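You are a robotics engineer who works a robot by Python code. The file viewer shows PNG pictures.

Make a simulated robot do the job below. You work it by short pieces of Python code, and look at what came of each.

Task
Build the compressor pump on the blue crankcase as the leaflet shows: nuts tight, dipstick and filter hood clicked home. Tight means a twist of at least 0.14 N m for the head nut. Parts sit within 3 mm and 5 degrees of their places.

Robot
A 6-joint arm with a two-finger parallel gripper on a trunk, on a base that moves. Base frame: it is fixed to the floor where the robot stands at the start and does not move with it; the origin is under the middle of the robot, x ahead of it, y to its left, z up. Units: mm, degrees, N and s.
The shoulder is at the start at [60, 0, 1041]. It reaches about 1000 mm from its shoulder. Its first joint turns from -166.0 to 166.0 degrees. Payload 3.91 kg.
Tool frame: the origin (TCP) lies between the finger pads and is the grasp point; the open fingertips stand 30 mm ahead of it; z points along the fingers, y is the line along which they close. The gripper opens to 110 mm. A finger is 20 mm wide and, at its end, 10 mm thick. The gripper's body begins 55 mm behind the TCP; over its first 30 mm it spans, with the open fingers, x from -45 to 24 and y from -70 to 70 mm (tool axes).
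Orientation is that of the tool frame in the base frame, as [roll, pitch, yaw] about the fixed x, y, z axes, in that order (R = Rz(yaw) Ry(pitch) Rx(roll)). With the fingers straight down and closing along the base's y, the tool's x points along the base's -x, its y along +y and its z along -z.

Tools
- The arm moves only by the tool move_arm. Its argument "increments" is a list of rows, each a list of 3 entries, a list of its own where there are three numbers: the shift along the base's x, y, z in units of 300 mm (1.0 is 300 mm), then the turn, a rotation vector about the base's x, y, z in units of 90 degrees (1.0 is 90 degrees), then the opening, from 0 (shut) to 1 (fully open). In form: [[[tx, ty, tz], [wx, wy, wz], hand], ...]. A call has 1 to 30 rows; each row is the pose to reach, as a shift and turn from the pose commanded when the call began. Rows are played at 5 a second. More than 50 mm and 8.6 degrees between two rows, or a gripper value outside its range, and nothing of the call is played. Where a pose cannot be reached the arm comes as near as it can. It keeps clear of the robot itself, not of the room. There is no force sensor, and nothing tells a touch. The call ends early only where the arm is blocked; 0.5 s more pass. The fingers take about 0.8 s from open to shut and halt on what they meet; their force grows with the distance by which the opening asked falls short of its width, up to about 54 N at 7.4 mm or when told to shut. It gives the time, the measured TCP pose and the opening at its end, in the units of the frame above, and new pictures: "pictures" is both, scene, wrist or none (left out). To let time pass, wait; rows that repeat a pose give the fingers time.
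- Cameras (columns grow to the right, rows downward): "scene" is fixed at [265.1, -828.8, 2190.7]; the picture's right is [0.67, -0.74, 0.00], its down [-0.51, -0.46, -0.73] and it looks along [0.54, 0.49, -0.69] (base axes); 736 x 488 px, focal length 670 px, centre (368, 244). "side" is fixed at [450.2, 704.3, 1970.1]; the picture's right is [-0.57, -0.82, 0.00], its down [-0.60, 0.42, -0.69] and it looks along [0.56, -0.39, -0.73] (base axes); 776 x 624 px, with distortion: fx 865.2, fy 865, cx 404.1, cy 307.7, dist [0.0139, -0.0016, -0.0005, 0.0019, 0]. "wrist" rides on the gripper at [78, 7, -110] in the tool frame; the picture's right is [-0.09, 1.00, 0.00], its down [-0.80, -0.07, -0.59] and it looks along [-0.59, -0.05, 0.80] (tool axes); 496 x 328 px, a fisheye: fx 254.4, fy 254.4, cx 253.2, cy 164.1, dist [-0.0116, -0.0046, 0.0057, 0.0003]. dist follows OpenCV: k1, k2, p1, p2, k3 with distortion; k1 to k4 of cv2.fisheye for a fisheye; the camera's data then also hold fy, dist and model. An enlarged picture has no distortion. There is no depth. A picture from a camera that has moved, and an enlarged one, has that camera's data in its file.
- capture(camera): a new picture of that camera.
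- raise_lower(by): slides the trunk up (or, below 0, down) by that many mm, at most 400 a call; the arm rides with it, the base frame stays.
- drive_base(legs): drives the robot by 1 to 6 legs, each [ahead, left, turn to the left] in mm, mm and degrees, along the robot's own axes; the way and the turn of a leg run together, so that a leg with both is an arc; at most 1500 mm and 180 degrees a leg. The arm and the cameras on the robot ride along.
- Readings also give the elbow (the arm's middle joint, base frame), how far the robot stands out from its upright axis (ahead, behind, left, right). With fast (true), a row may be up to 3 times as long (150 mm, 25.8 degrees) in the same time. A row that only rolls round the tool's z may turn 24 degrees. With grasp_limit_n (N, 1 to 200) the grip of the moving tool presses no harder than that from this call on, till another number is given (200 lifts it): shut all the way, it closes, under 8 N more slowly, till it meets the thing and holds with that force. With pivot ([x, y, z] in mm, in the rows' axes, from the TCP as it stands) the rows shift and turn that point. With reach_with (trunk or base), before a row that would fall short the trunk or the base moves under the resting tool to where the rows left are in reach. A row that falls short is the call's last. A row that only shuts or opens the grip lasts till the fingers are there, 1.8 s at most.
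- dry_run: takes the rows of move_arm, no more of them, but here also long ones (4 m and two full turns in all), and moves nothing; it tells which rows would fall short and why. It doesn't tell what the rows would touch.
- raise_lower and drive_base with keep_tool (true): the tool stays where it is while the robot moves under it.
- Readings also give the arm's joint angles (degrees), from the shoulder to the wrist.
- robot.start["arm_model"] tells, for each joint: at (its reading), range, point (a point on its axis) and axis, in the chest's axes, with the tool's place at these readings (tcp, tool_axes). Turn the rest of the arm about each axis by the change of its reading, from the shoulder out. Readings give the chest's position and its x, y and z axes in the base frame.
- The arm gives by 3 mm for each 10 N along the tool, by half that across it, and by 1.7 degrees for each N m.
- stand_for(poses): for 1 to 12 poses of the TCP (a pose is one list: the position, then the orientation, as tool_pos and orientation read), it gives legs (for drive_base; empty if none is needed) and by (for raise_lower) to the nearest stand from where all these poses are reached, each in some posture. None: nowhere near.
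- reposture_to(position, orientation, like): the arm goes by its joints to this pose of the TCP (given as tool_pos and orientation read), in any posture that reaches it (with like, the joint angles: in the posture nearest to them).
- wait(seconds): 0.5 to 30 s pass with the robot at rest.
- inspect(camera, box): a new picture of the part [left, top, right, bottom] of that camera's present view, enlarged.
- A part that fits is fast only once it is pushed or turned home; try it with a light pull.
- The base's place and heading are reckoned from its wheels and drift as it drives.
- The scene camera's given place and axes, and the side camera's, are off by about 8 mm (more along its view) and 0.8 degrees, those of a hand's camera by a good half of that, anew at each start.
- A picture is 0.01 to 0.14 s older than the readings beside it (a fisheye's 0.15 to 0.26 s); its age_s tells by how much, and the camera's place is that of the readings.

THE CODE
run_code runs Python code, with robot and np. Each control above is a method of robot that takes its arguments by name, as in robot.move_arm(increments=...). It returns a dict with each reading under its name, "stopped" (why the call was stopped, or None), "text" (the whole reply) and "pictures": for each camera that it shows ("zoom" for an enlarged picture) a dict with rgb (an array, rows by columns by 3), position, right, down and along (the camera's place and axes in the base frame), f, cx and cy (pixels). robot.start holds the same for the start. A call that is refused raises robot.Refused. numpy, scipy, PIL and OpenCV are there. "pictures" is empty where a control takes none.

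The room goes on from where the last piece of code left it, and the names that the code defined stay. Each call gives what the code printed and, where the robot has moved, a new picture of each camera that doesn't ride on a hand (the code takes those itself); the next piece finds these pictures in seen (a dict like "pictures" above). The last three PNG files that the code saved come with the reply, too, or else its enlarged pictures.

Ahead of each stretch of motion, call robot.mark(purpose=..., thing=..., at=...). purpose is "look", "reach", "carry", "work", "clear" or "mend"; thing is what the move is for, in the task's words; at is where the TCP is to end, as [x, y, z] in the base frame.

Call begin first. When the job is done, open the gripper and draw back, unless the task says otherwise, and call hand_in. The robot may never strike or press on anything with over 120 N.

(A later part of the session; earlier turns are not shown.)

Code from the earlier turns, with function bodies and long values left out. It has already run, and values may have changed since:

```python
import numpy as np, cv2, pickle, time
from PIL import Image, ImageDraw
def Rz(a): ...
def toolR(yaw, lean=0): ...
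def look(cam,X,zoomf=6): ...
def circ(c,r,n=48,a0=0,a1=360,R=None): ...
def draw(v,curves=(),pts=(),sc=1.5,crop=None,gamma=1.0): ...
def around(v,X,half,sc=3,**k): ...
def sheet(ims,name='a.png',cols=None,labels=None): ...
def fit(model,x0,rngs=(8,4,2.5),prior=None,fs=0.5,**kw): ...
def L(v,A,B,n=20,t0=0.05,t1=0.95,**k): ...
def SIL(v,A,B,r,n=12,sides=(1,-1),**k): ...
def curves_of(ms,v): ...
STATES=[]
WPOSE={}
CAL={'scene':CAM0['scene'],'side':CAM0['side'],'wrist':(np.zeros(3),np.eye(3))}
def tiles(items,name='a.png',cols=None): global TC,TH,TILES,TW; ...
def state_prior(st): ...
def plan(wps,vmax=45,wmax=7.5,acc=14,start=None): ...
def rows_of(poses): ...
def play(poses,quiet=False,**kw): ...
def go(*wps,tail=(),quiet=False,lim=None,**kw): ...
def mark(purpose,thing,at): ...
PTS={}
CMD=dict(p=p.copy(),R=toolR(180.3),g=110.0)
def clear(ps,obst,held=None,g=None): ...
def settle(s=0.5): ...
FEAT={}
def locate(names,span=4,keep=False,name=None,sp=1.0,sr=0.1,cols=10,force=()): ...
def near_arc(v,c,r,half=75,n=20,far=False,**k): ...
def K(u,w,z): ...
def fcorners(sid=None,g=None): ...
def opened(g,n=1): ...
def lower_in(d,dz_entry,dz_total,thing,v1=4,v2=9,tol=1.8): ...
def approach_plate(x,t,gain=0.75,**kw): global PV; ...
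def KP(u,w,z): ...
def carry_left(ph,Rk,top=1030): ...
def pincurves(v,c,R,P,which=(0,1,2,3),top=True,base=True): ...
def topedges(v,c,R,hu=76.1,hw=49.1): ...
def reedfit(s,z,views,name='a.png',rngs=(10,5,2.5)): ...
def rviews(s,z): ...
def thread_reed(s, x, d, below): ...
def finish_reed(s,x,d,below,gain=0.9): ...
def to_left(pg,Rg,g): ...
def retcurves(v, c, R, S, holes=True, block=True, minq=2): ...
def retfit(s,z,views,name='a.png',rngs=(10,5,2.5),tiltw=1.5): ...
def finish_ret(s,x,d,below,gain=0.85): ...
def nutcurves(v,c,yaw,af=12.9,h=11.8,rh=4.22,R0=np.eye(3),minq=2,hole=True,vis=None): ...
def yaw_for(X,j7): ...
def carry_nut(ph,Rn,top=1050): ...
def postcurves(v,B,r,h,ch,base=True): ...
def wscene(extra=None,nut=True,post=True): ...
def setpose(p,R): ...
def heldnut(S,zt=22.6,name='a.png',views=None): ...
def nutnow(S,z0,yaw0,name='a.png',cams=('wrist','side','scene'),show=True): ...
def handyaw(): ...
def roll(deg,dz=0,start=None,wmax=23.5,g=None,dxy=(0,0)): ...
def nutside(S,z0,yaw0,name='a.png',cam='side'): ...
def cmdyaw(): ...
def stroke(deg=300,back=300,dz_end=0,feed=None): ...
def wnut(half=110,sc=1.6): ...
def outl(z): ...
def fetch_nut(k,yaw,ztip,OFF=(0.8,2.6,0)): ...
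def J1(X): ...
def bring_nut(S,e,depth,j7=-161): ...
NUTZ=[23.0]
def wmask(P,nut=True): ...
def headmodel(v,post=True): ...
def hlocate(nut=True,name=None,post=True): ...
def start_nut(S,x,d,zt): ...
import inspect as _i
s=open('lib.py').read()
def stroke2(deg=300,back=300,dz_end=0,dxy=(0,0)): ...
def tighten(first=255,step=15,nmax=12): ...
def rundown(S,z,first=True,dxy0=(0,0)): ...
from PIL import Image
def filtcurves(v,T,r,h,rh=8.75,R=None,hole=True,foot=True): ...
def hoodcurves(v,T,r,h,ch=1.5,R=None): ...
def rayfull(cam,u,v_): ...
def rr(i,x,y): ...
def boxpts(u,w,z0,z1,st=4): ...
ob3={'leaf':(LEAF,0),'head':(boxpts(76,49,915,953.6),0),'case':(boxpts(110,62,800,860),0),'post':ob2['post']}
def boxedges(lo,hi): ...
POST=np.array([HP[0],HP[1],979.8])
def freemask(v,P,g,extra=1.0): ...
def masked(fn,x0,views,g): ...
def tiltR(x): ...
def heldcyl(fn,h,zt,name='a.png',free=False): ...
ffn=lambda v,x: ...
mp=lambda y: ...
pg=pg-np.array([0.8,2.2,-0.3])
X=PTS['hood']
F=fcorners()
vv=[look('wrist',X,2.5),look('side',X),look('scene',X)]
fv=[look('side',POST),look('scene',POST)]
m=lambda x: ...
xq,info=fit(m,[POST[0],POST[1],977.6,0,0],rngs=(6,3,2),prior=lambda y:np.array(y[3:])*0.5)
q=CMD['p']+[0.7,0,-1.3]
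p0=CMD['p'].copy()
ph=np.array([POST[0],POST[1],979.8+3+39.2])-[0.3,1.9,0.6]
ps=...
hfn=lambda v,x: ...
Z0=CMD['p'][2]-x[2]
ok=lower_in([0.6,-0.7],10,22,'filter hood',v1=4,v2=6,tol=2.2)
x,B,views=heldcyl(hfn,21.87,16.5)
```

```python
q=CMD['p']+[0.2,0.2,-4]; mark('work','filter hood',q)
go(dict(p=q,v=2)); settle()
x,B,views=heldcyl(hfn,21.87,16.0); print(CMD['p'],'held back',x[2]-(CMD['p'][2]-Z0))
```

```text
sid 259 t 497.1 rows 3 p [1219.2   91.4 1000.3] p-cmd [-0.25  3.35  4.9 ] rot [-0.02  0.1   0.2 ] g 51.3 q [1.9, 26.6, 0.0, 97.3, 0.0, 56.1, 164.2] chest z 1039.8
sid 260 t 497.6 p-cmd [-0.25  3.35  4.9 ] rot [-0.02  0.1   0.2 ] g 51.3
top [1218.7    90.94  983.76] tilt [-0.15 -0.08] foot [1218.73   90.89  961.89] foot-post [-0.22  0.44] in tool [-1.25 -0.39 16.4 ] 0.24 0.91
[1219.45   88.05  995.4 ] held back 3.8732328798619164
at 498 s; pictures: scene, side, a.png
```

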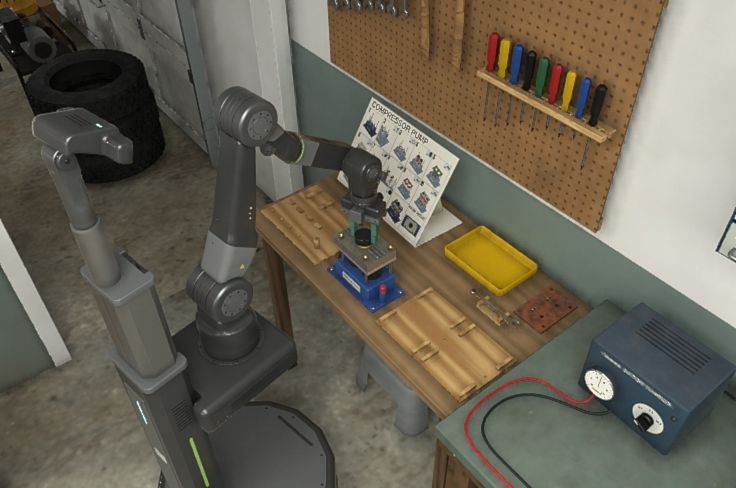

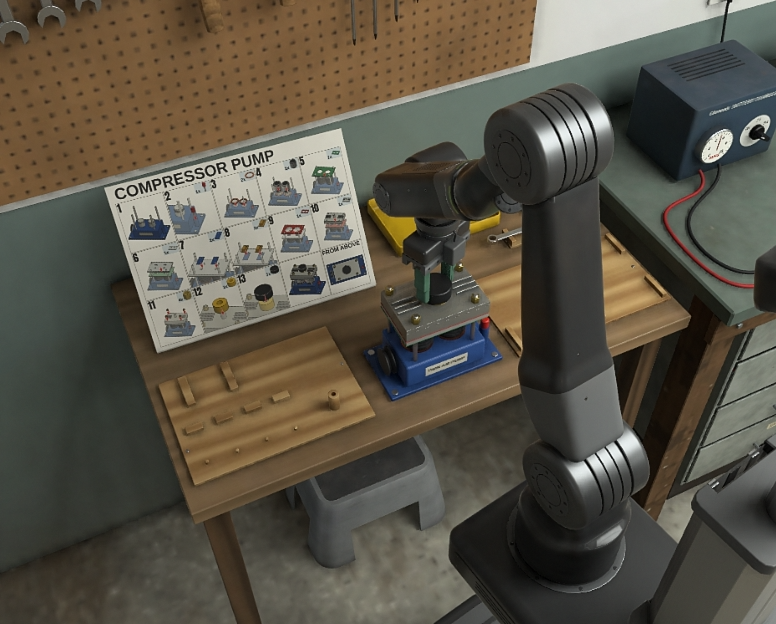

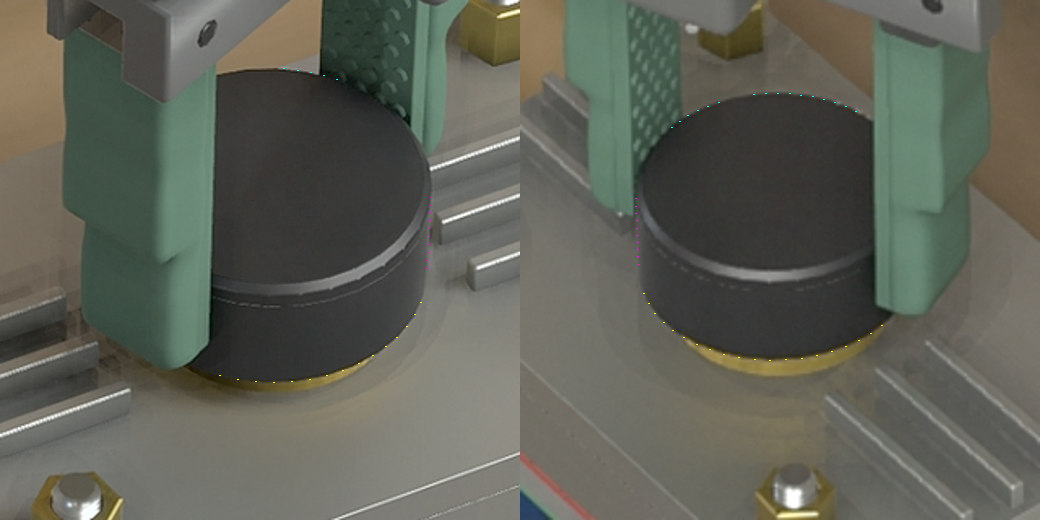

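```python
q=CMD['p']+[0,0,-2.5]; mark('work','filter hood',q)
go(dict(p=q,v=2)); settle()
x,B,views=heldcyl(hfn,21.87,16.0); print(CMD['p'],'held back',x[2]-(CMD['p'][2]-Z0))
```

```text
sid 261 t 498.2 rows 2 p [1219.2   91.4 1000.3] p-cmd [-0.25  3.35  7.4 ] rot [-0.02  0.1   0.2 ] g 51.3 q [1.9, 26.7, 0.0, 97.3, 0.0, 56.1, 164.3] chest z 1042.0
sid 262 t 498.7 p-cmd [-0.25  3.35  7.4 ] rot [-0.02  0.1   0.2 ] g 51.3
top [1218.7    90.95  983.74] tilt [-0.13 -0.12] foot [1218.74   90.9   961.87] foot-post [-0.21  0.45] in tool [-1.27 -0.35 16.43] 0.22 0.91
[1219.45   88.05  992.9 ] held back 6.357630796028275
at 499 s; pictures: scene, side, a.png
```

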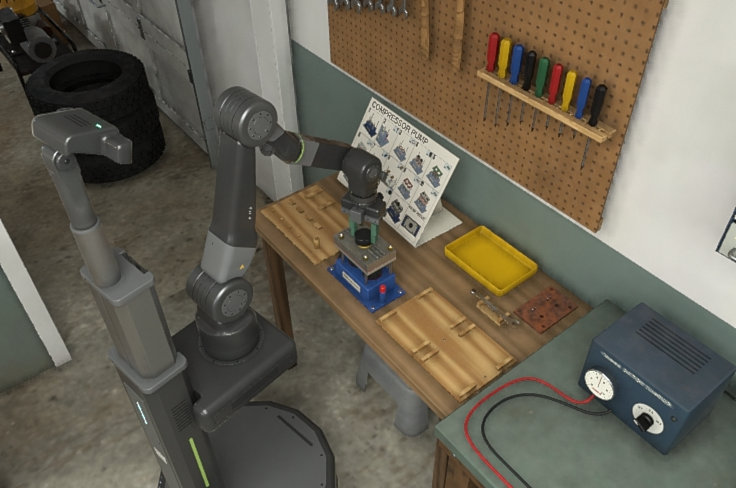

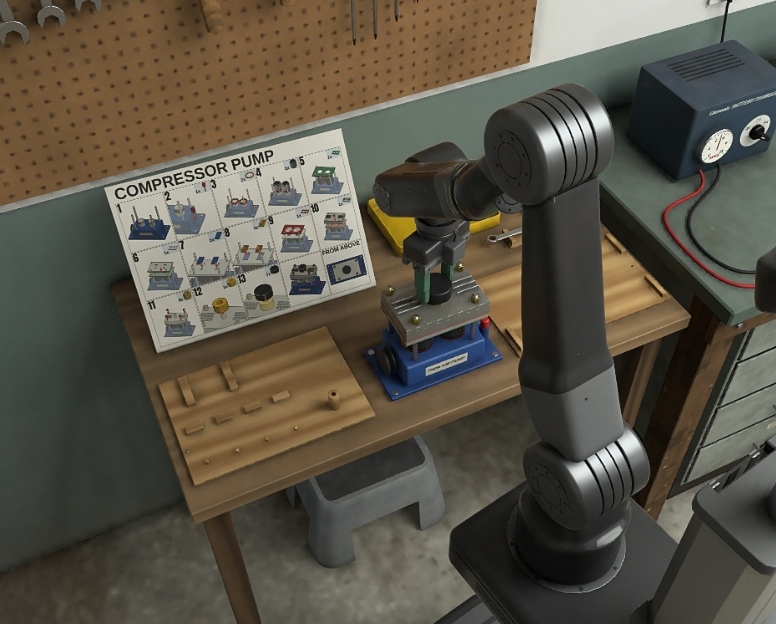

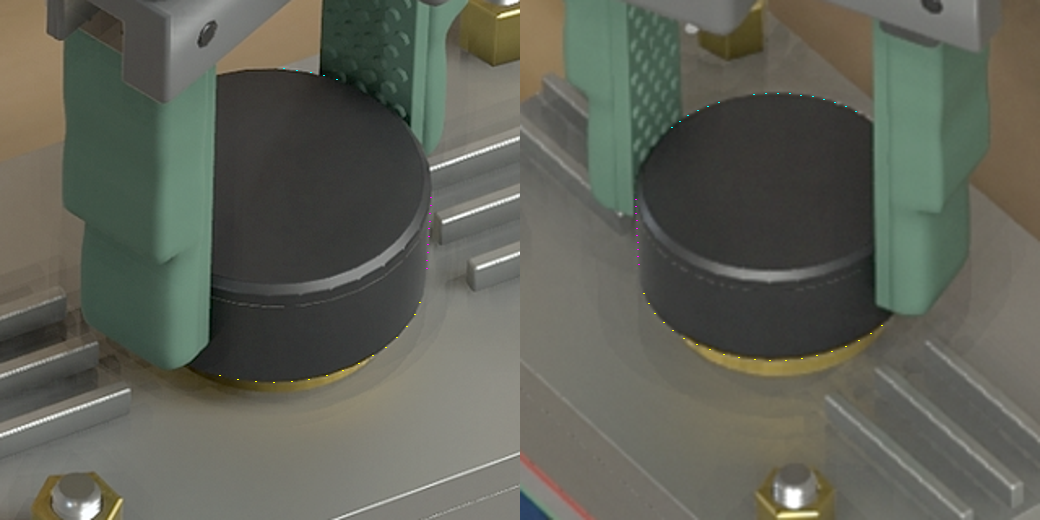

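```python
q=np.array([CMD['p'][0],CMD['p'][1],1000.0]); mark('work','filter hood',q)
go(dict(p=q,v=2.5)); settle()
x,B,views=heldcyl(hfn,21.87,16.0); print(CMD['p'],'held back',x[2]-(CMD['p'][2]-Z0))
vA=[look('wrist',x[:3],2.5),look('side',x[:3]),look('scene',x[:3])]; xA=x.copy()
```

```text
sid 263 t 499.5 rows 3 p [1219.2   91.4 1000.3] p-cmd [-0.25  3.35  0.3 ] rot [-0.05  0.19  0.2 ] g 51.3 q [1.9, 26.5, 0.0, 97.4, 0.0, 56.3, 164.3] chest z 1040.6
sid 264 t 500.0 p-cmd [-0.25  3.35  0.3 ] rot [0.05 0.22 0.2 ] g 51.3
top [1218.73   90.95  983.73] tilt [-0.19 -0.09] foot [1218.77   90.88  961.86] foot-post [-0.18  0.43] in tool [-1.22 -0.33 16.43] 0.25 0.89
[1219.45   88.05 1000.  ] held back -0.7532212056420349
at 500 s; pictures: scene, side, a.png
```

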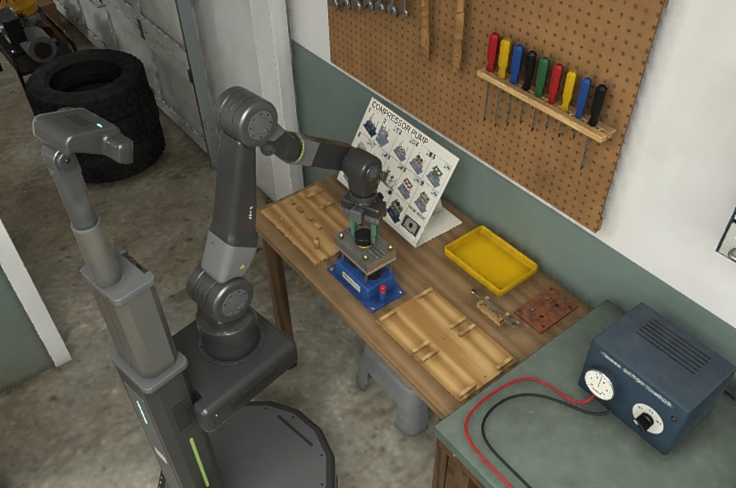

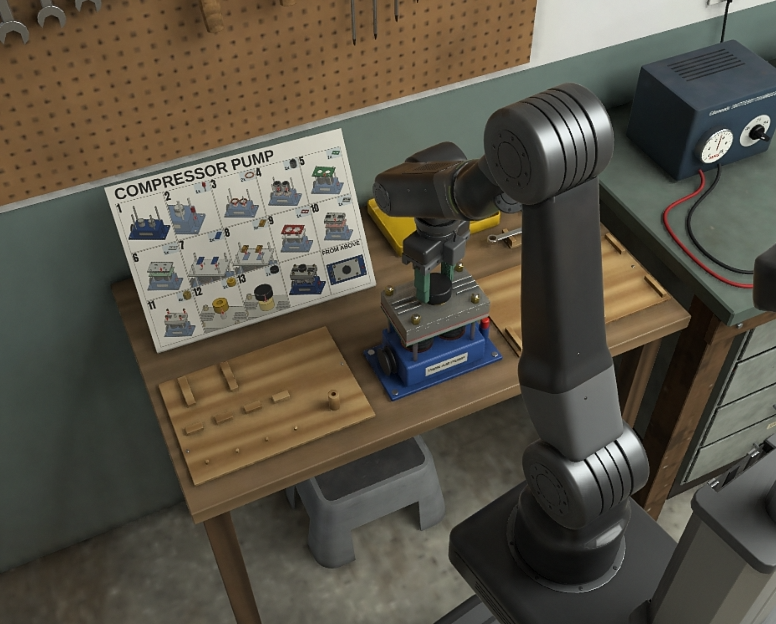

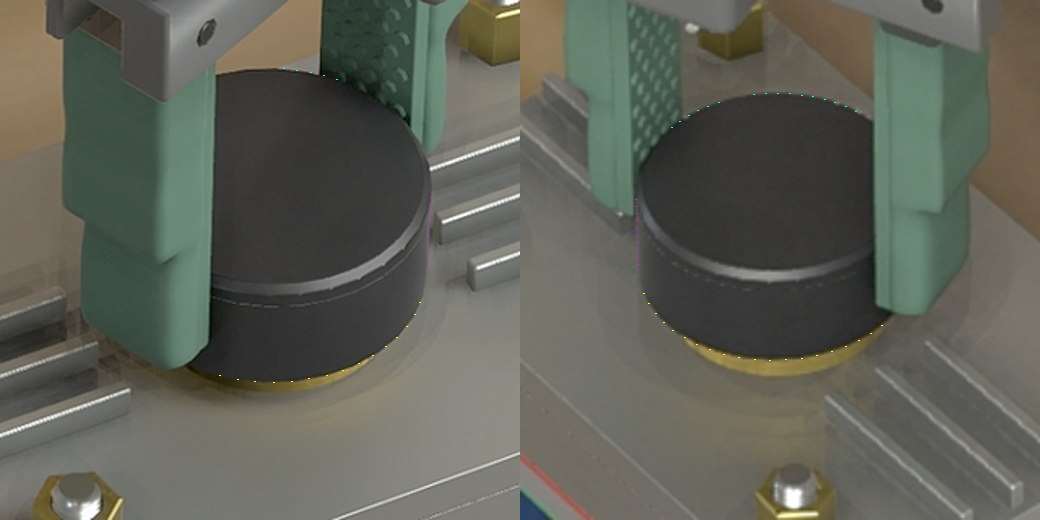

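```python
mark('clear','filter hood',CMD['p'])
play(opened(66)); settle()
x,B,views=heldcyl(hfn,21.87,17.0)
p_,R_=state_prior(STATES[-1]); print([ (i,STATES[i]['p'],STATES[i].get('wo')) for i in (262,264,len(STATES)-1)])
```

```text
sid 265 t 500.8 rows 1 p [1218.9   90.  1001.3] p-cmd [-0.55  1.95  1.3 ] rot [0.05 0.22 0.1 ] g 66.1 q [1.9, 26.5, 0.0, 97.3, 0.0, 56.4, 164.2] chest z 1040.9
sid 266 t 501.3 p-cmd [-0.55  2.15  1.2 ] rot [0.05 0.22 0.2 ] g 66.1
top [1218.67   90.95  983.76] tilt [-0.45 -0.41] foot [1218.83   90.78  961.9 ] foot-post [-0.12  0.33] in tool [-0.2  -1.16 16.57] 0.23 0.96
[(262, array([1219.2,   91.4, 1000.3]), array([1298.4,  102.9, 1109.9])), (264, array([1219.2,   91.4, 1000.3]), array([1298.7,  102.8, 1109.7])), (266, array([1218.9,   90.2, 1001.2]), array([1297.4,  101.9, 1109.1]))]
at 501 s; pictures: scene, side, a.png
```

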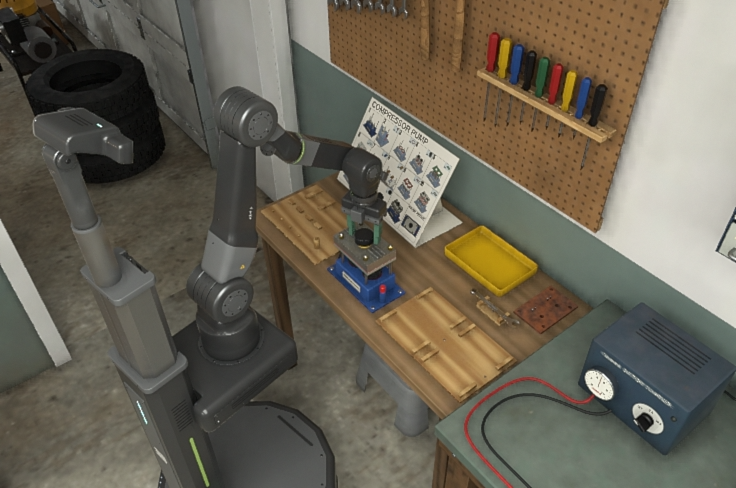

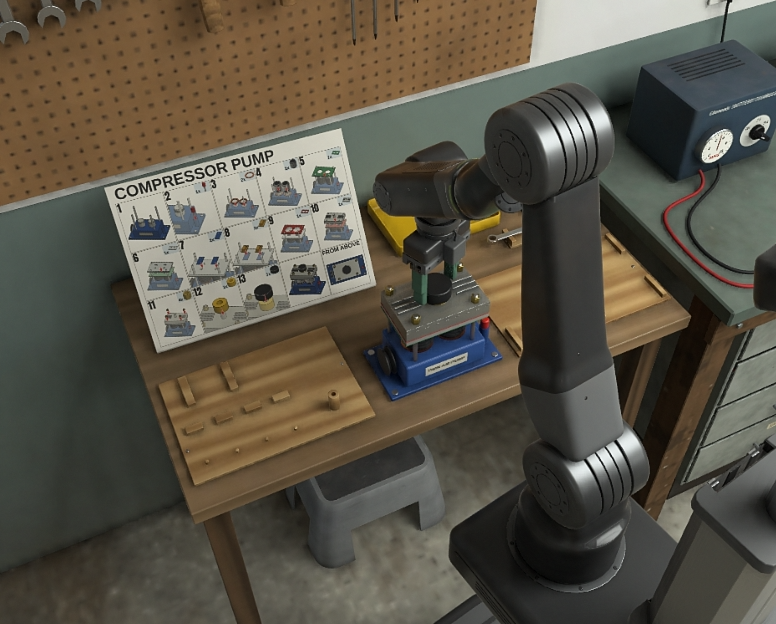

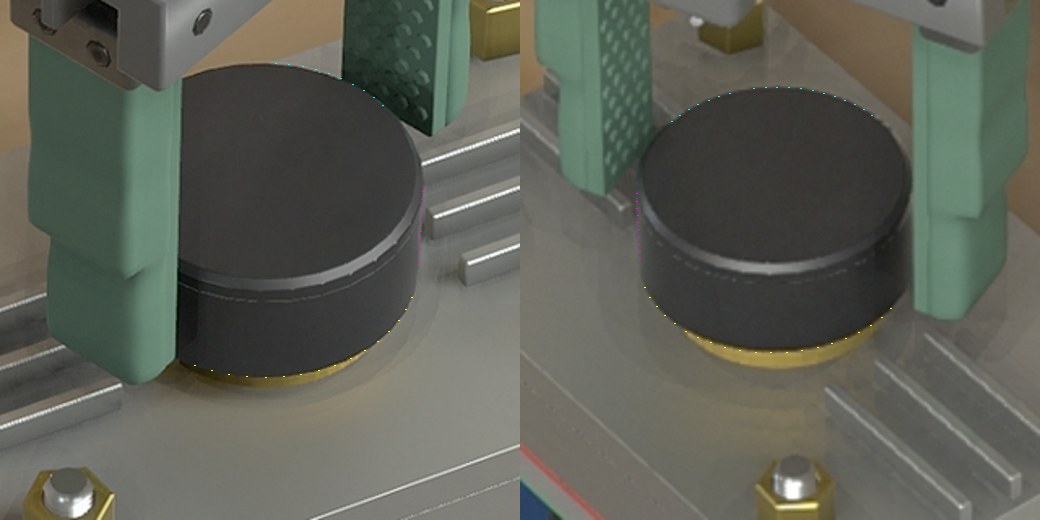

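```python
vB=[look('wrist',xA[:3],2.5),look('side',xA[:3]),look('scene',xA[:3])]
p_,R_=state_prior(STATES[264]); X=p_+R_@[-42,0,-75]
rows=[];A=[];bb=[]
for a,b in zip(vA[1:],vB[1:]):
    u,w=a.proj(X)[0]; u2,w2=b.proj(X)[0]; h=45 if a.cam=='side' else 34
    ga=cv2.cvtColor(a.fl(1.0),cv2.COLOR_RGB2GRAY); gb=cv2.cvtColor(b.fl(1.0),cv2.COLOR_RGB2GRAY)
    w=max(w,h+2); x0,y0=int(u-h),int(w-h); T=ga[y0:y0+2*h,x0:x0+2*h]
    M=np.array([[1,0,x0],[0,1,y0]],np.float32); cc,M=cv2.findTransformECC(T,gb,M,cv2.MOTION_TRANSLATION,(3,100,1e-6),None,1)
    d=M[:,2]-[x0,y0]-(b.proj(X)[0]-a.proj(X)[0]); J=np.array([a.proj(X+e_)[0]-a.proj(X)[0] for e_ in np.eye(3)]).T
    print(a.cam,u,w,cc,d); A.append(J); bb.append(d)
    rows+=[draw(a,crop=(x0,y0,x0+2*h,y0+2*h),sc=3,gamma=0.7),draw(b,crop=(x0,y0,x0+2*h,y0+2*h),sc=3,gamma=0.7)]
sol=np.linalg.lstsq(np.vstack(A),np.concatenate(bb),rcond=None); print('hand moved',sol[0],sol[1])
sheet(rows,'a.png')
```

```text
side 524.8296510236615 132.3058320373686 0.9990383166470758 [ 2.38 -3.52]
scene 319.12151357073856 139.8639546350227 0.8617758082612292 [ 1.73 -0.53]
hand moved [ 0.17 -0.85  0.64] [0.01]
at 501 s; pictures: a.png
```

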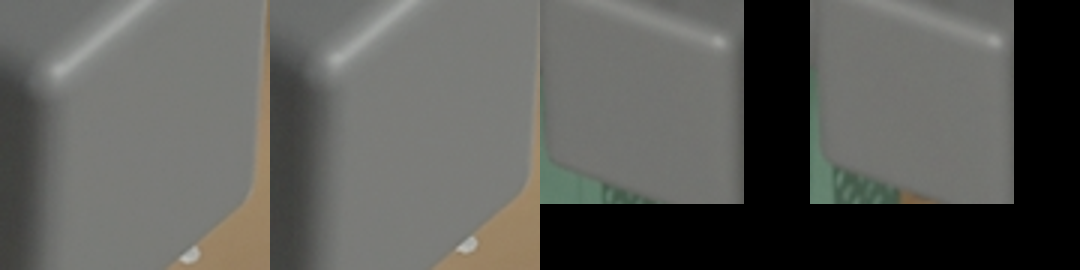

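```python
p0=CMD['p'].copy(); q=np.array([1130,40,1160.])
ps=plan([dict(p=p0+[0,0,60],v=28,r=25),dict(p=q,g=80,v=40)])
print(robot.dry_run(increments=rows_of(ps))['text'][:200]); clear(ps[1:],{k:ob3[k] for k in ob3 if k not in('post','filt')})
mark('clear','filter hood',q)
play(ps); settle()
a=look('side',K(0,0,900),4.5); b=look('scene',K(0,0,900),5)
sheet([draw(a,sc=1.2,gamma=0.8),draw(b,sc=1.4,gamma=0.8)],'a.png')
```

```text
every row is in reach
clearance [(('sFL', 'finger'), 38.7), (('sBR', 'finger'), 41.5), (('head', 'finger'), 47.6), (('sFR', 'finger'), 52.5), (('sBL', 'finger'), 57.6)]
sid 267 t 503.9 rows 8 p [1129.3   44.  1161.5] p-cmd [-0.7  4.   1.5] rot [-0.34  0.12  0.2 ] g 80.0 q [10.2, 5.9, 0.0, 93.4, -0.2, 80.7, 156.0] chest z 1041.7
sid 268 t 504.4 p-cmd [-0.8  4.   1.4] rot [-0.24  0.15  0.2 ] g 80.0
at 504 s; pictures: scene, side
```

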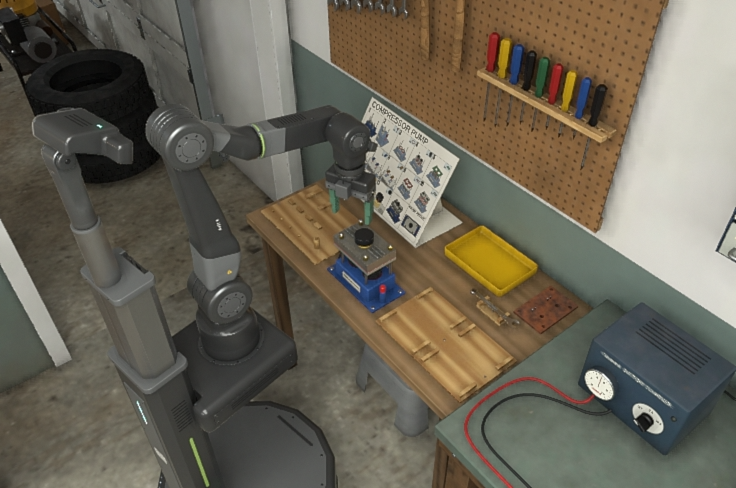

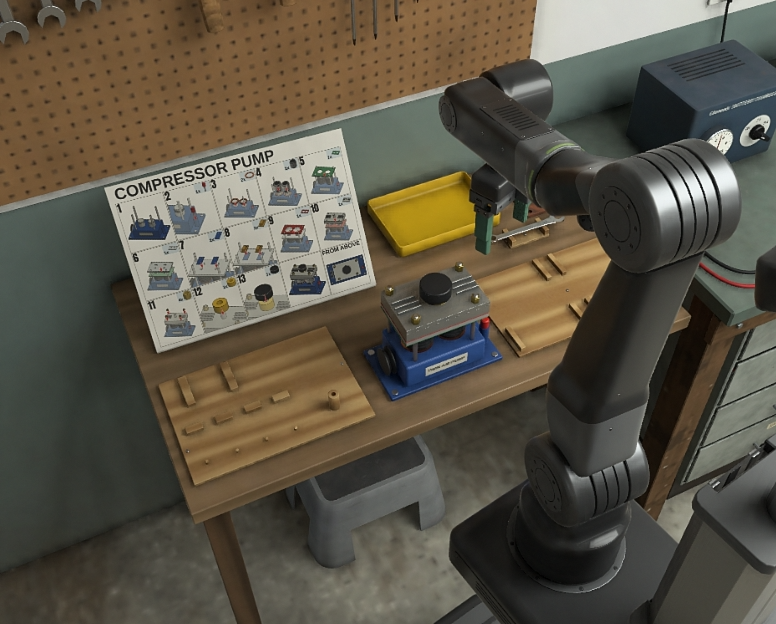

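```python
ims=[]
for S,y in (('sFL',26.9),('sBR',48.8),('sFR',48),('sBL',6.5)):
    print(S,end=' '); x1,im=nutside(S,965.4,y,name=None); ims.append(im)
sheet(ims,'n.png')
fv=[look('side',POST),look('scene',POST)]
m=lambda x:sum([hfn(v,x) for v in fv],[]); xq,info=fit(m,[POST[0],POST[1],983.7,0,0],rngs=(6,3,2),prior=lambda y:np.array(y[3:])*0.5); print('hood',xq,info['med'],info['inl'])
a=look('side',K(0,0,890),4.2); b=look('scene',K(0,0,890),4.5)
sheet([draw(a,sc=1.2,gamma=0.8),draw(b,sc=1.4,gamma=0.8)],'p.png')
s0=robot.start['pictures']; print(list(s0))
now=robot.capture(camera='scene')['pictures']['scene']['rgb']
sheet([Image.fromarray(np.asarray(s0['scene']['rgb']).astype(np.uint8)),Image.fromarray(np.asarray(now).astype(np.uint8))],'s.png')
```

```text
sFL nut top 965.45 gap 0.03 yaw 33.7 lag 6.8 [-0.   -0.01] 0.34 0.85
sBR nut top 965.39 gap -0.03 yaw 43.9 lag -4.9 [0.31 0.  ] 0.27 0.83
sFR nut top 965.06 gap -0.36 yaw 47.1 lag -0.9 [0.21 0.01] 0.31 0.81
sBL nut top 965.60 gap 0.18 yaw 2.1 lag -4.4 [-0.01 -0.02] 0.37 0.81
hood [1218.77   90.94  983.68   -0.06   -0.3 ] 0.2064522168417208 0.959349593495935
['scene', 'wrist', 'side']
at 504 s; pictures: n.png, s.png
```

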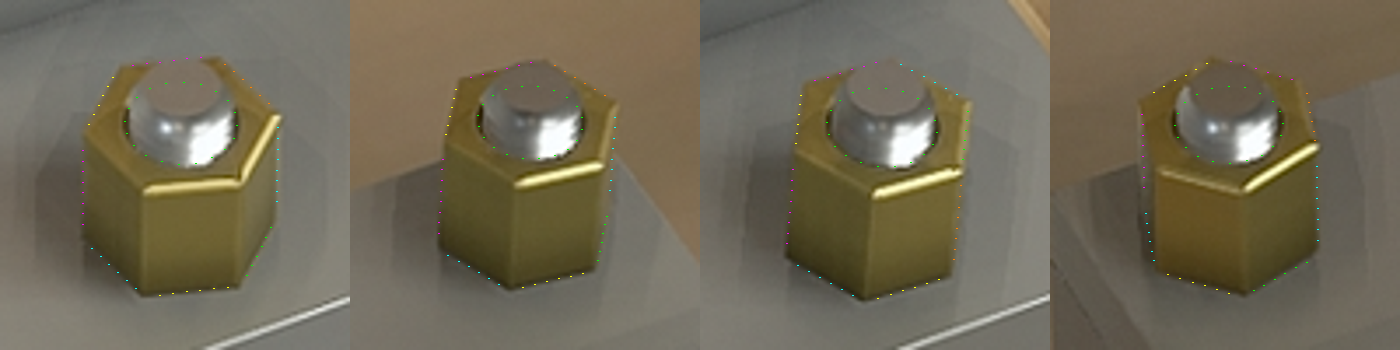

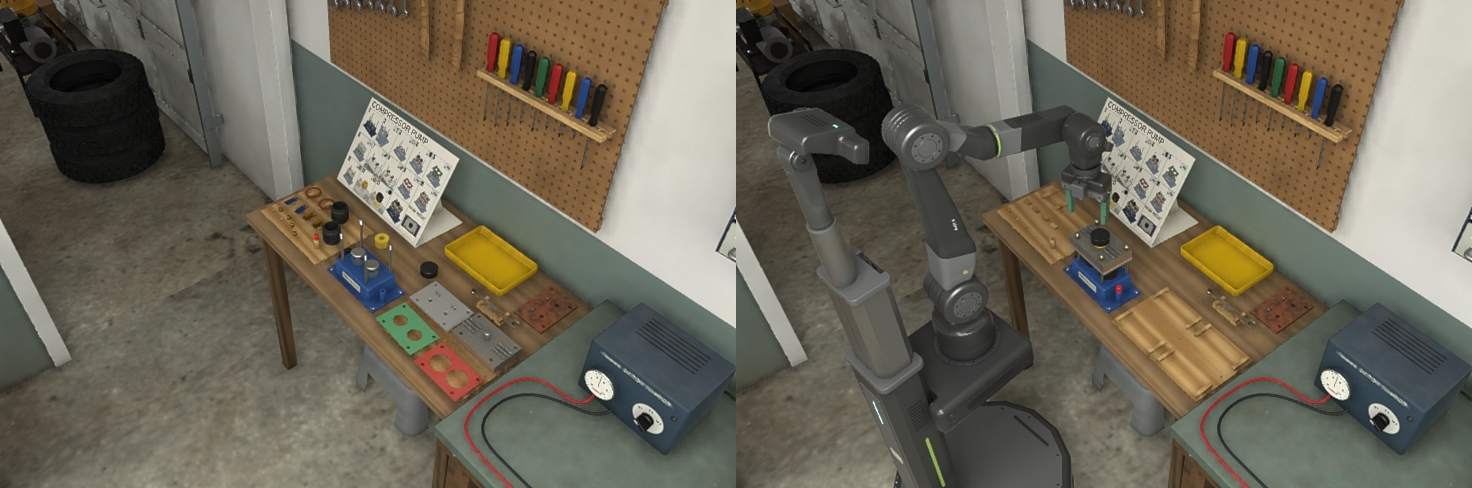

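```python
import gc
allv=[o for o in gc.get_objects() if type(o).__name__=='View' and o.cam=='side' and o.sid>=160 and o.f>3000]
allv+= [look('side',PTS[S]-[0,0,9]) for S in ('sFL','sBR','sFR','sBL')]
print(sorted((v.sid,round(v.f)) for v in allv))
rows=[];labs=[]
for S in ('sFL','sBR','sFR','sBL'):
    X=PTS[S]-[0,0,9]; seen_=set(); row=[];lab=[]
    for v in sorted(allv,key=lambda v:v.sid):
        u,w=v.proj(X)[0]
        if 40<u<v.w-40 and 40<w<v.h-40 and v.sid not in seen_:
            seen_.add(v.sid); h=int(round(45*v.f/5190)); row.append(around(v,X,h,110/h,gamma=0.75).resize((220,220))); lab.append('%s %d t%.0f'%(S,v.sid,STATES[v.sid]['t']))
    row=row[:7] if len(row)<=7 else row[:4]+row[-3:]; lab=lab[:7] if len(lab)<=7 else lab[:4]+lab[-3:]
    rows+=row+[Image.new('RGB',(220,220))]*(7-len(row)); labs+=lab+['']*(7-len(lab))
sheet(rows,'a.png',7,labs)
```

```text
[(160, 4334), (240, 5168), (240, 5205), (240, 9065), (240, 9065), (240, 9065), (240, 9078), (252, 5208), (264, 5208), (266, 5208), (266, 5208), (268, 3630), (268, 5165), (268, 5168), (268, 5205), (268, 5208), (268, 5208)]
at 504 s; pictures: a.png
```

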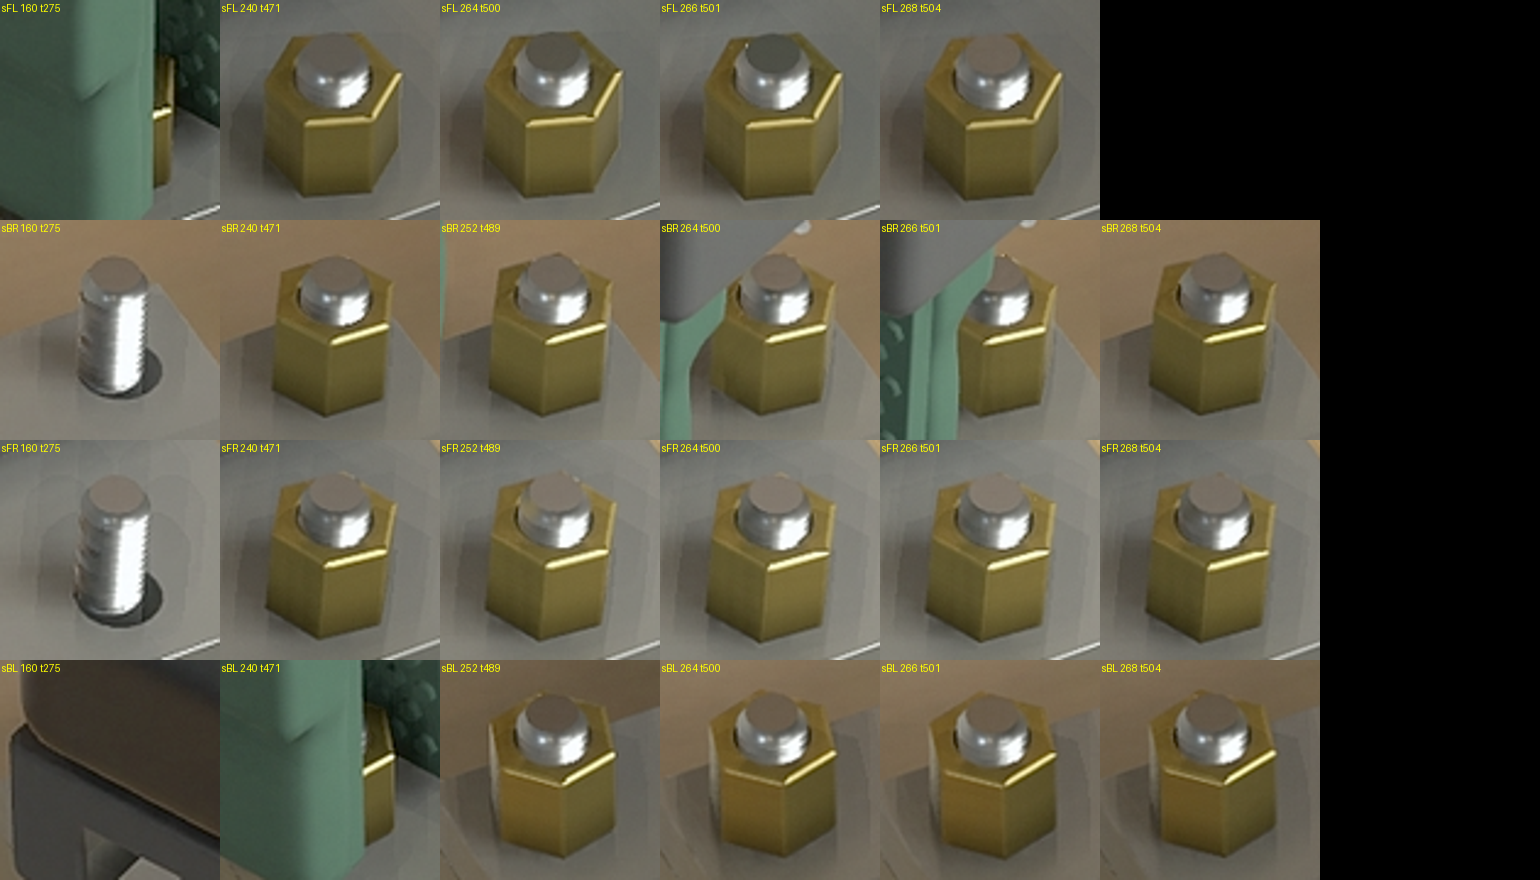

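View p.png

```text
The path p.png is not an absolute path, it should start with `/`. Maybe you meant /p.png?
```

```python
i=s.rfind('def fullpx('); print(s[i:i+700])
have=[i for i in range(160,len(STATES)) if 'wimg' in STATES[i]]; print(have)
Kf=np.array([[254.4,0,253.2],[0,254.4,164.1],[0,0,1]]); Df=np.array([-0.0116,-0.0046,0.0057,0.0003])
def topdown(sid,S,z=965.4,half=12,n=150):
    st=STATES[sid]
    if sid in WPOSE: o,R=WPOSE[sid]
    else: o,R=st['wo']+st['wR']@CAL['wrist'][0],st['wR']@CAL['wrist'][1]
    g=np.linspace(-half,half,n); a,b=np.meshgrid(g,g); P=np.c_[PTS[S][0]-b.ravel(),PTS[S][1]-a.ravel(),np.full(a.size,z)]
    Y=(P-o)@R; rr_=np.hypot(Y[:,0],Y[:,1]); th=np.arctan2(rr_,Y[:,2]); td=th*(1+Df[0]*th**2+Df[1]*th**4+Df[2]*th**6+Df[3]*th**8)
    u=253.2+254.4*td*Y[:,0]/rr_; w=164.1+254.4*td*Y[:,1]/rr_
    if u.min()<0 or u.max()>495 or w.min()<0 or w.max()>200: return None
    im=cv2.remap(np.asarray(st['wimg']).astype(np.uint8),u.reshape(n,n).astype(np.float32),w.reshape(n,n).astype(np.float32),cv2.INTER_CUBIC)
    return Image.fromarray((255*(im/255.)**0.7).astype(np.uint8))
ims=[];labs=[]
for S in ('sBR','sFL'):
    for sid in have:
        if S=='sBR' and sid<187: continue
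        im=topdown(sid,S)
        if im is not None and (np.asarray(im)[50:100,30:120,0].astype(int)-np.asarray(im)[50:100,30:120,2]).mean()>15: ims.append(im); labs.append('%s %d t%.0f'%(S,sid,STATES[sid]['t']))
sheet(ims,'a.png',10,labs)
```

```text
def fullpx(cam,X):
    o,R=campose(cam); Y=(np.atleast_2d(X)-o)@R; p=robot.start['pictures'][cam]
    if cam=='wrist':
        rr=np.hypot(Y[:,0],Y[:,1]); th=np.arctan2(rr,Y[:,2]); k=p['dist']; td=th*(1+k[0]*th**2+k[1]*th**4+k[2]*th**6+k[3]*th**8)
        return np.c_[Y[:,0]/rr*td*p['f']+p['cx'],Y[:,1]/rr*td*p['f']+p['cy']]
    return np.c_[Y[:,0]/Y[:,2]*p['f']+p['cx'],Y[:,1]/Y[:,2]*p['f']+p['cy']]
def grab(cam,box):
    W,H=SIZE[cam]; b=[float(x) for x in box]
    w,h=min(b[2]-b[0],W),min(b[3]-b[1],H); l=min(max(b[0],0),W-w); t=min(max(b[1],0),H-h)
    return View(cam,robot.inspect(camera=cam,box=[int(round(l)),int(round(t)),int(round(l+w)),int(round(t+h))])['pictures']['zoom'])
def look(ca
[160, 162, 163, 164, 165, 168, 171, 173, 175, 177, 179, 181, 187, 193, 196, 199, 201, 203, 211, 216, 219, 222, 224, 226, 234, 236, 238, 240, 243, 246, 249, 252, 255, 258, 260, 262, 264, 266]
at 504 s; pictures: a.png
```

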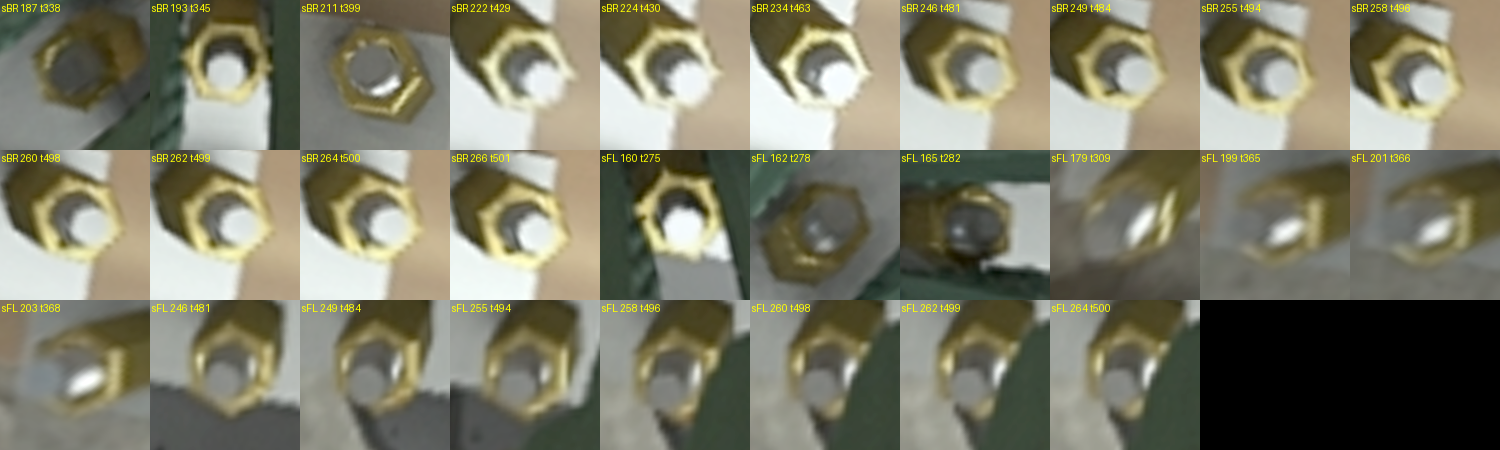

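```python
i=s.rfind('def nutcurves('); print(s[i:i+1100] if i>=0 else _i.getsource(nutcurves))
ims=[];labs=[]
for S,sid,yw in (('sBR',187,40.5),('sBR',193,50),('sBR',211,50),('sBR',222,50),('sBR',234,50),('sBR',249,50),('sBR',264,50),('sFL',165,27),('sFL',199,27),('sFL',246,27),('sFL',255,27),('sFR',216,47)):
    im=topdown(sid,S,n=300); 
    if im is None: continue
    d=ImageDraw.Draw(im)
    for k in range(6):
        a=np.radians(yw+60*k); x,y=150+7.5*12.5*np.cos(a),150-7.5*12.5*np.sin(a); d.ellipse([x-2,y-2,x+2,y+2],fill=(255,0,0))
    ims.append(im); labs.append('%s %d t%.0f %s'%(S,sid,STATES[sid]['t'],yw))
sheet(ims,'a.png',6,labs)
```

```text
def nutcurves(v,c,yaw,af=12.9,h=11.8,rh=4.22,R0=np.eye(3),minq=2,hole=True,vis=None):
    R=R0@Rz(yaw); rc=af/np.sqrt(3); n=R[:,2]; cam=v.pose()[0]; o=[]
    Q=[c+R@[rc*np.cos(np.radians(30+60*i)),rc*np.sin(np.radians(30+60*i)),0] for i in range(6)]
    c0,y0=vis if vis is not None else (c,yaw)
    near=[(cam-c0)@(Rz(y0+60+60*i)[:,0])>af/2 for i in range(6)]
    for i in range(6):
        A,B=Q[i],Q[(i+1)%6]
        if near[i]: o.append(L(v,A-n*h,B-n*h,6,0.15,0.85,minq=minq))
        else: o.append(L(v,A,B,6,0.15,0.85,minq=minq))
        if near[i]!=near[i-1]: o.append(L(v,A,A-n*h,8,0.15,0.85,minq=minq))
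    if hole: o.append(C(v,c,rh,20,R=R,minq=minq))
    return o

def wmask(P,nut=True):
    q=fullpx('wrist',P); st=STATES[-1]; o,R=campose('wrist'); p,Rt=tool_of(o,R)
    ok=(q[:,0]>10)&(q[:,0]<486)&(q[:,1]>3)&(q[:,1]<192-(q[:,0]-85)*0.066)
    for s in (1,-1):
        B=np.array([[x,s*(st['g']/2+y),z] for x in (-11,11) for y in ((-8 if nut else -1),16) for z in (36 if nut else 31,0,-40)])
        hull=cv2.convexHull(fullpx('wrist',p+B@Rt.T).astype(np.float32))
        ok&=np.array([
at 504 s; pictures: a.png
```

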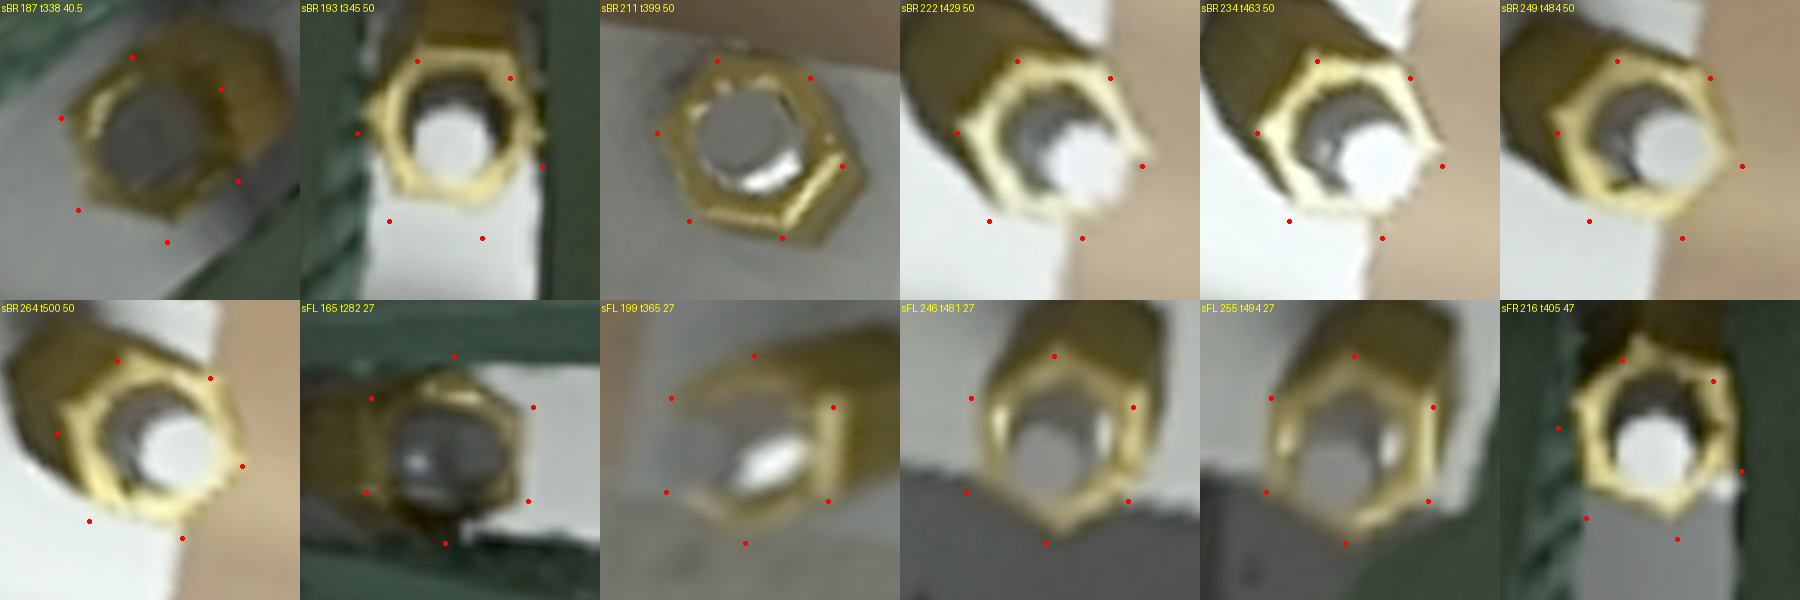

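```python
NREF={S:look('side',PTS[S]-[0,0,9]) for S in ('sFL','sBR','sFR','sBL')}
p0=CMD['p'].copy(); Rn=toolR(58); pg=np.array([1189.9,147.8,990.8])
ob4=dict(ob3); ob4.pop('sFL'); ob4.pop('post'); ob4.pop('filt'); ob4['hood']=(np.vstack([circ([POST[0],POST[1],z],26.3,48) for z in (962,970,977,983.7)]),0)
ps=plan([dict(p=[pg[0],pg[1],1045],R=Rn,g=20,r=35,v=36),dict(p=pg+[0,0,16],v=22,r=4),dict(p=pg,v=8)]); clear(ps,ob4)
print(len(ps),robot.dry_run(increments=rows_of(ps))['text'][:200],J1(PTS['sFL']))
mark('mend','head nut',pg)
play(ps); settle(); hlocate(nut=False,post=False)
F=fcorners(); print('tips',F.mean(0),PTS['sFL'])
X=PTS['sFL']-[0,0,6]; vv=[look('wrist',X,4),look('side',X),look('scene',X)]
tiles([(v,X,h,190/h,dict(pts=[F],gamma=0.75)) for v,h in zip(vv,(150,80,60))],'a.png')
```

```text
clearance [(('head', 'finger'), 7.2), (('hood', 'finger'), 11.7), (('sBL', 'finger'), 47.1), (('hood', 'body'), 62.1), (('sBL', 'body'), 78.2)]
14 every row is in reach -7.095335437585632
sid 269 t 507.7 rows 14 p [1190.4  150.   991.8] p-cmd [0.5 2.2 1. ] rot [ 0.03 -0.14 -0.1 ] g 20.2 q [-6.8, 23.6, 0.0, 103.9, 0.0, 52.4, 129.3] chest z 1041.8
sid 270 t 508.2 p-cmd [0.6 2.2 1.2] rot [-0.02 -0.22 -0.1 ] g 20.2
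hlocate [ 0.28  0.11  0.1  -0.16 -0.48 -0.91] n 225 med 0.16 inl 0.94
state 270 true-cmd [1.54 2.24 0.58] rot [-0.02 -0.16 -0.11]
tips [1191.53  150.03  961.38] [1191.19  150.33  969.2 ]
at 508 s; pictures: scene, side, a.png
```

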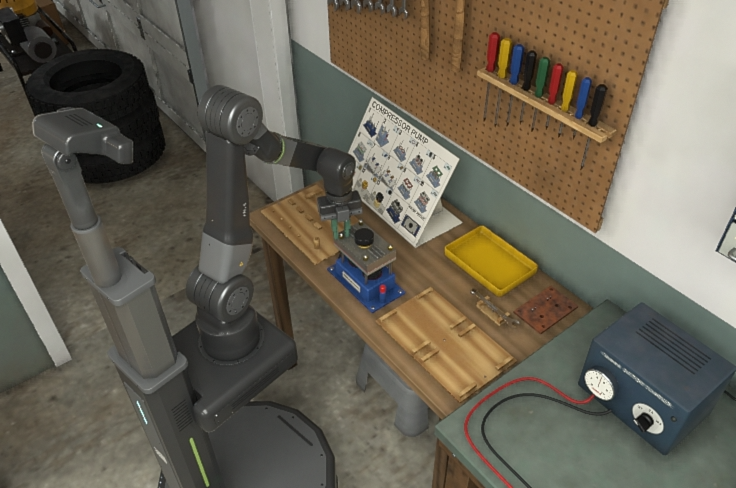

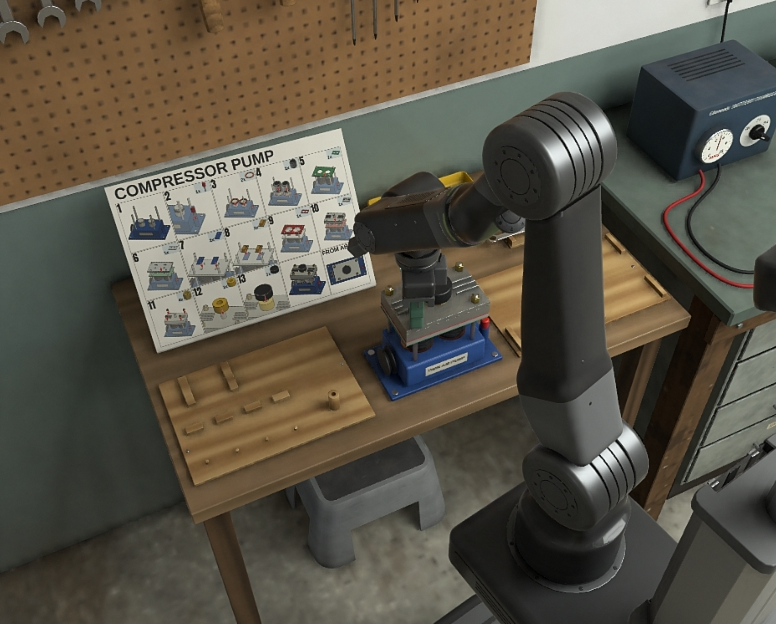

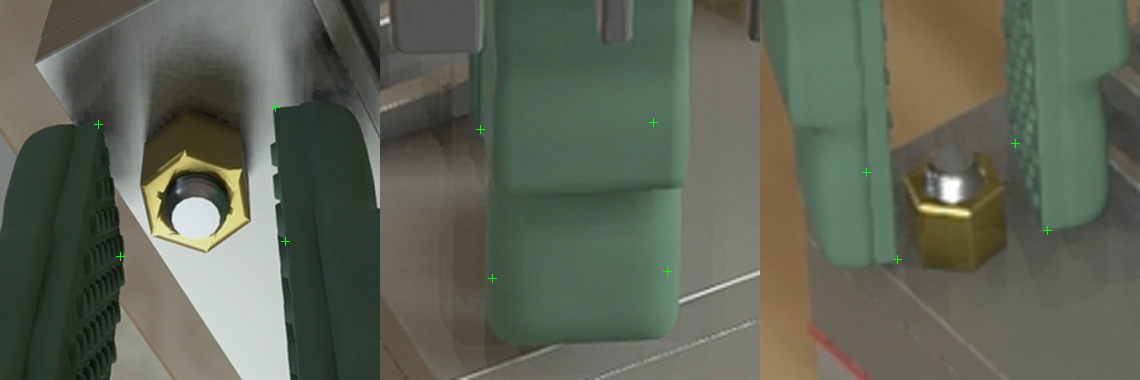

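```python
def nutyaw(S,y0):
    X=np.array([PTS[S][0],PTS[S][1],965.3]); v=look('wrist',X,6); rc=12.9/np.sqrt(3)
    def m(x):
        Q=[X+[x[1]+rc*np.cos(np.radians(x[0]+30+60*i)),x[2]+rc*np.sin(np.radians(x[0]+30+60*i)),0] for i in range(6)]
        return [L(v,Q[i],Q[(i+1)%6],14,0.12,0.88) for i in range(6)]
    best=None
    for dy in (0,-6,6):
        x,info=fit(m,[y0+dy,0,0],rngs=(8,4,2.5))
        if best is None or info['med']<best[1]['med']: best=(x,info)
    x,info=best; hy=handyaw()
    print('nut yaw %.1f hand %.2f (cmd %.2f, true-cmd %.2f) lag %.1f'%(x[0],hy%60,cmdyaw()%60,(hy-cmdyaw()+30)%60-30,(x[0]-hy+30)%60-30),x[1:],round(info['med'],2),round(info['inl'],2))
    return x[0],around(v,X,100,1.5,curves=curves_of(m(x),v),gamma=0.7)
NUTZ[0]=24
y,im=nutyaw('sFL',32); ims=[im]
q=CMD['p']+[0,0.2,-1.8]; mark('work','head nut',q)
play([(q,CMD['R'],17.),(q,CMD['R'],0.),(q,Rz(-4)@CMD['R'],0.),(q,Rz(-8)@CMD['R'],0.)],grasp_limit_n=40); settle(); hlocate(post=False)
y,im=nutyaw('sFL',y-4); ims.append(im)
sheet(ims,'a.png')
```

```text
nut yaw 31.8 hand 27.89 (cmd 28.00, true-cmd -0.11) lag 3.9 [-0.17 -0.65] 0.16 0.6
sid 271 t 509.8 rows 4 p [1189.3  151.1  989.3] p-cmd [-0.6  3.1  0.3] rot [-0.2  -0.09  0.7 ] g 12.6 q [-7.0, 23.8, 0.0, 104.2, -0.3, 51.9, 136.8] chest z 1040.8
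sid 272 t 510.3 p-cmd [-0.6  3.1  0.3] rot [-0.13 -0.15  0.5 ] g 12.7
hlocate [ 1.49 -0.56  1.11 -0.51 -0.71  0.36] n 201 med 0.17 inl 0.96
state 272 true-cmd [ 1.95  2.34 -0.01] rot [-0.2  -0.14  0.65]
nut yaw 31.2 hand 20.65 (cmd 20.00, true-cmd 0.65) lag 10.6 [ 0.06 -0.9 ] 0.11 0.76
at 510 s; pictures: scene, side, a.png
```

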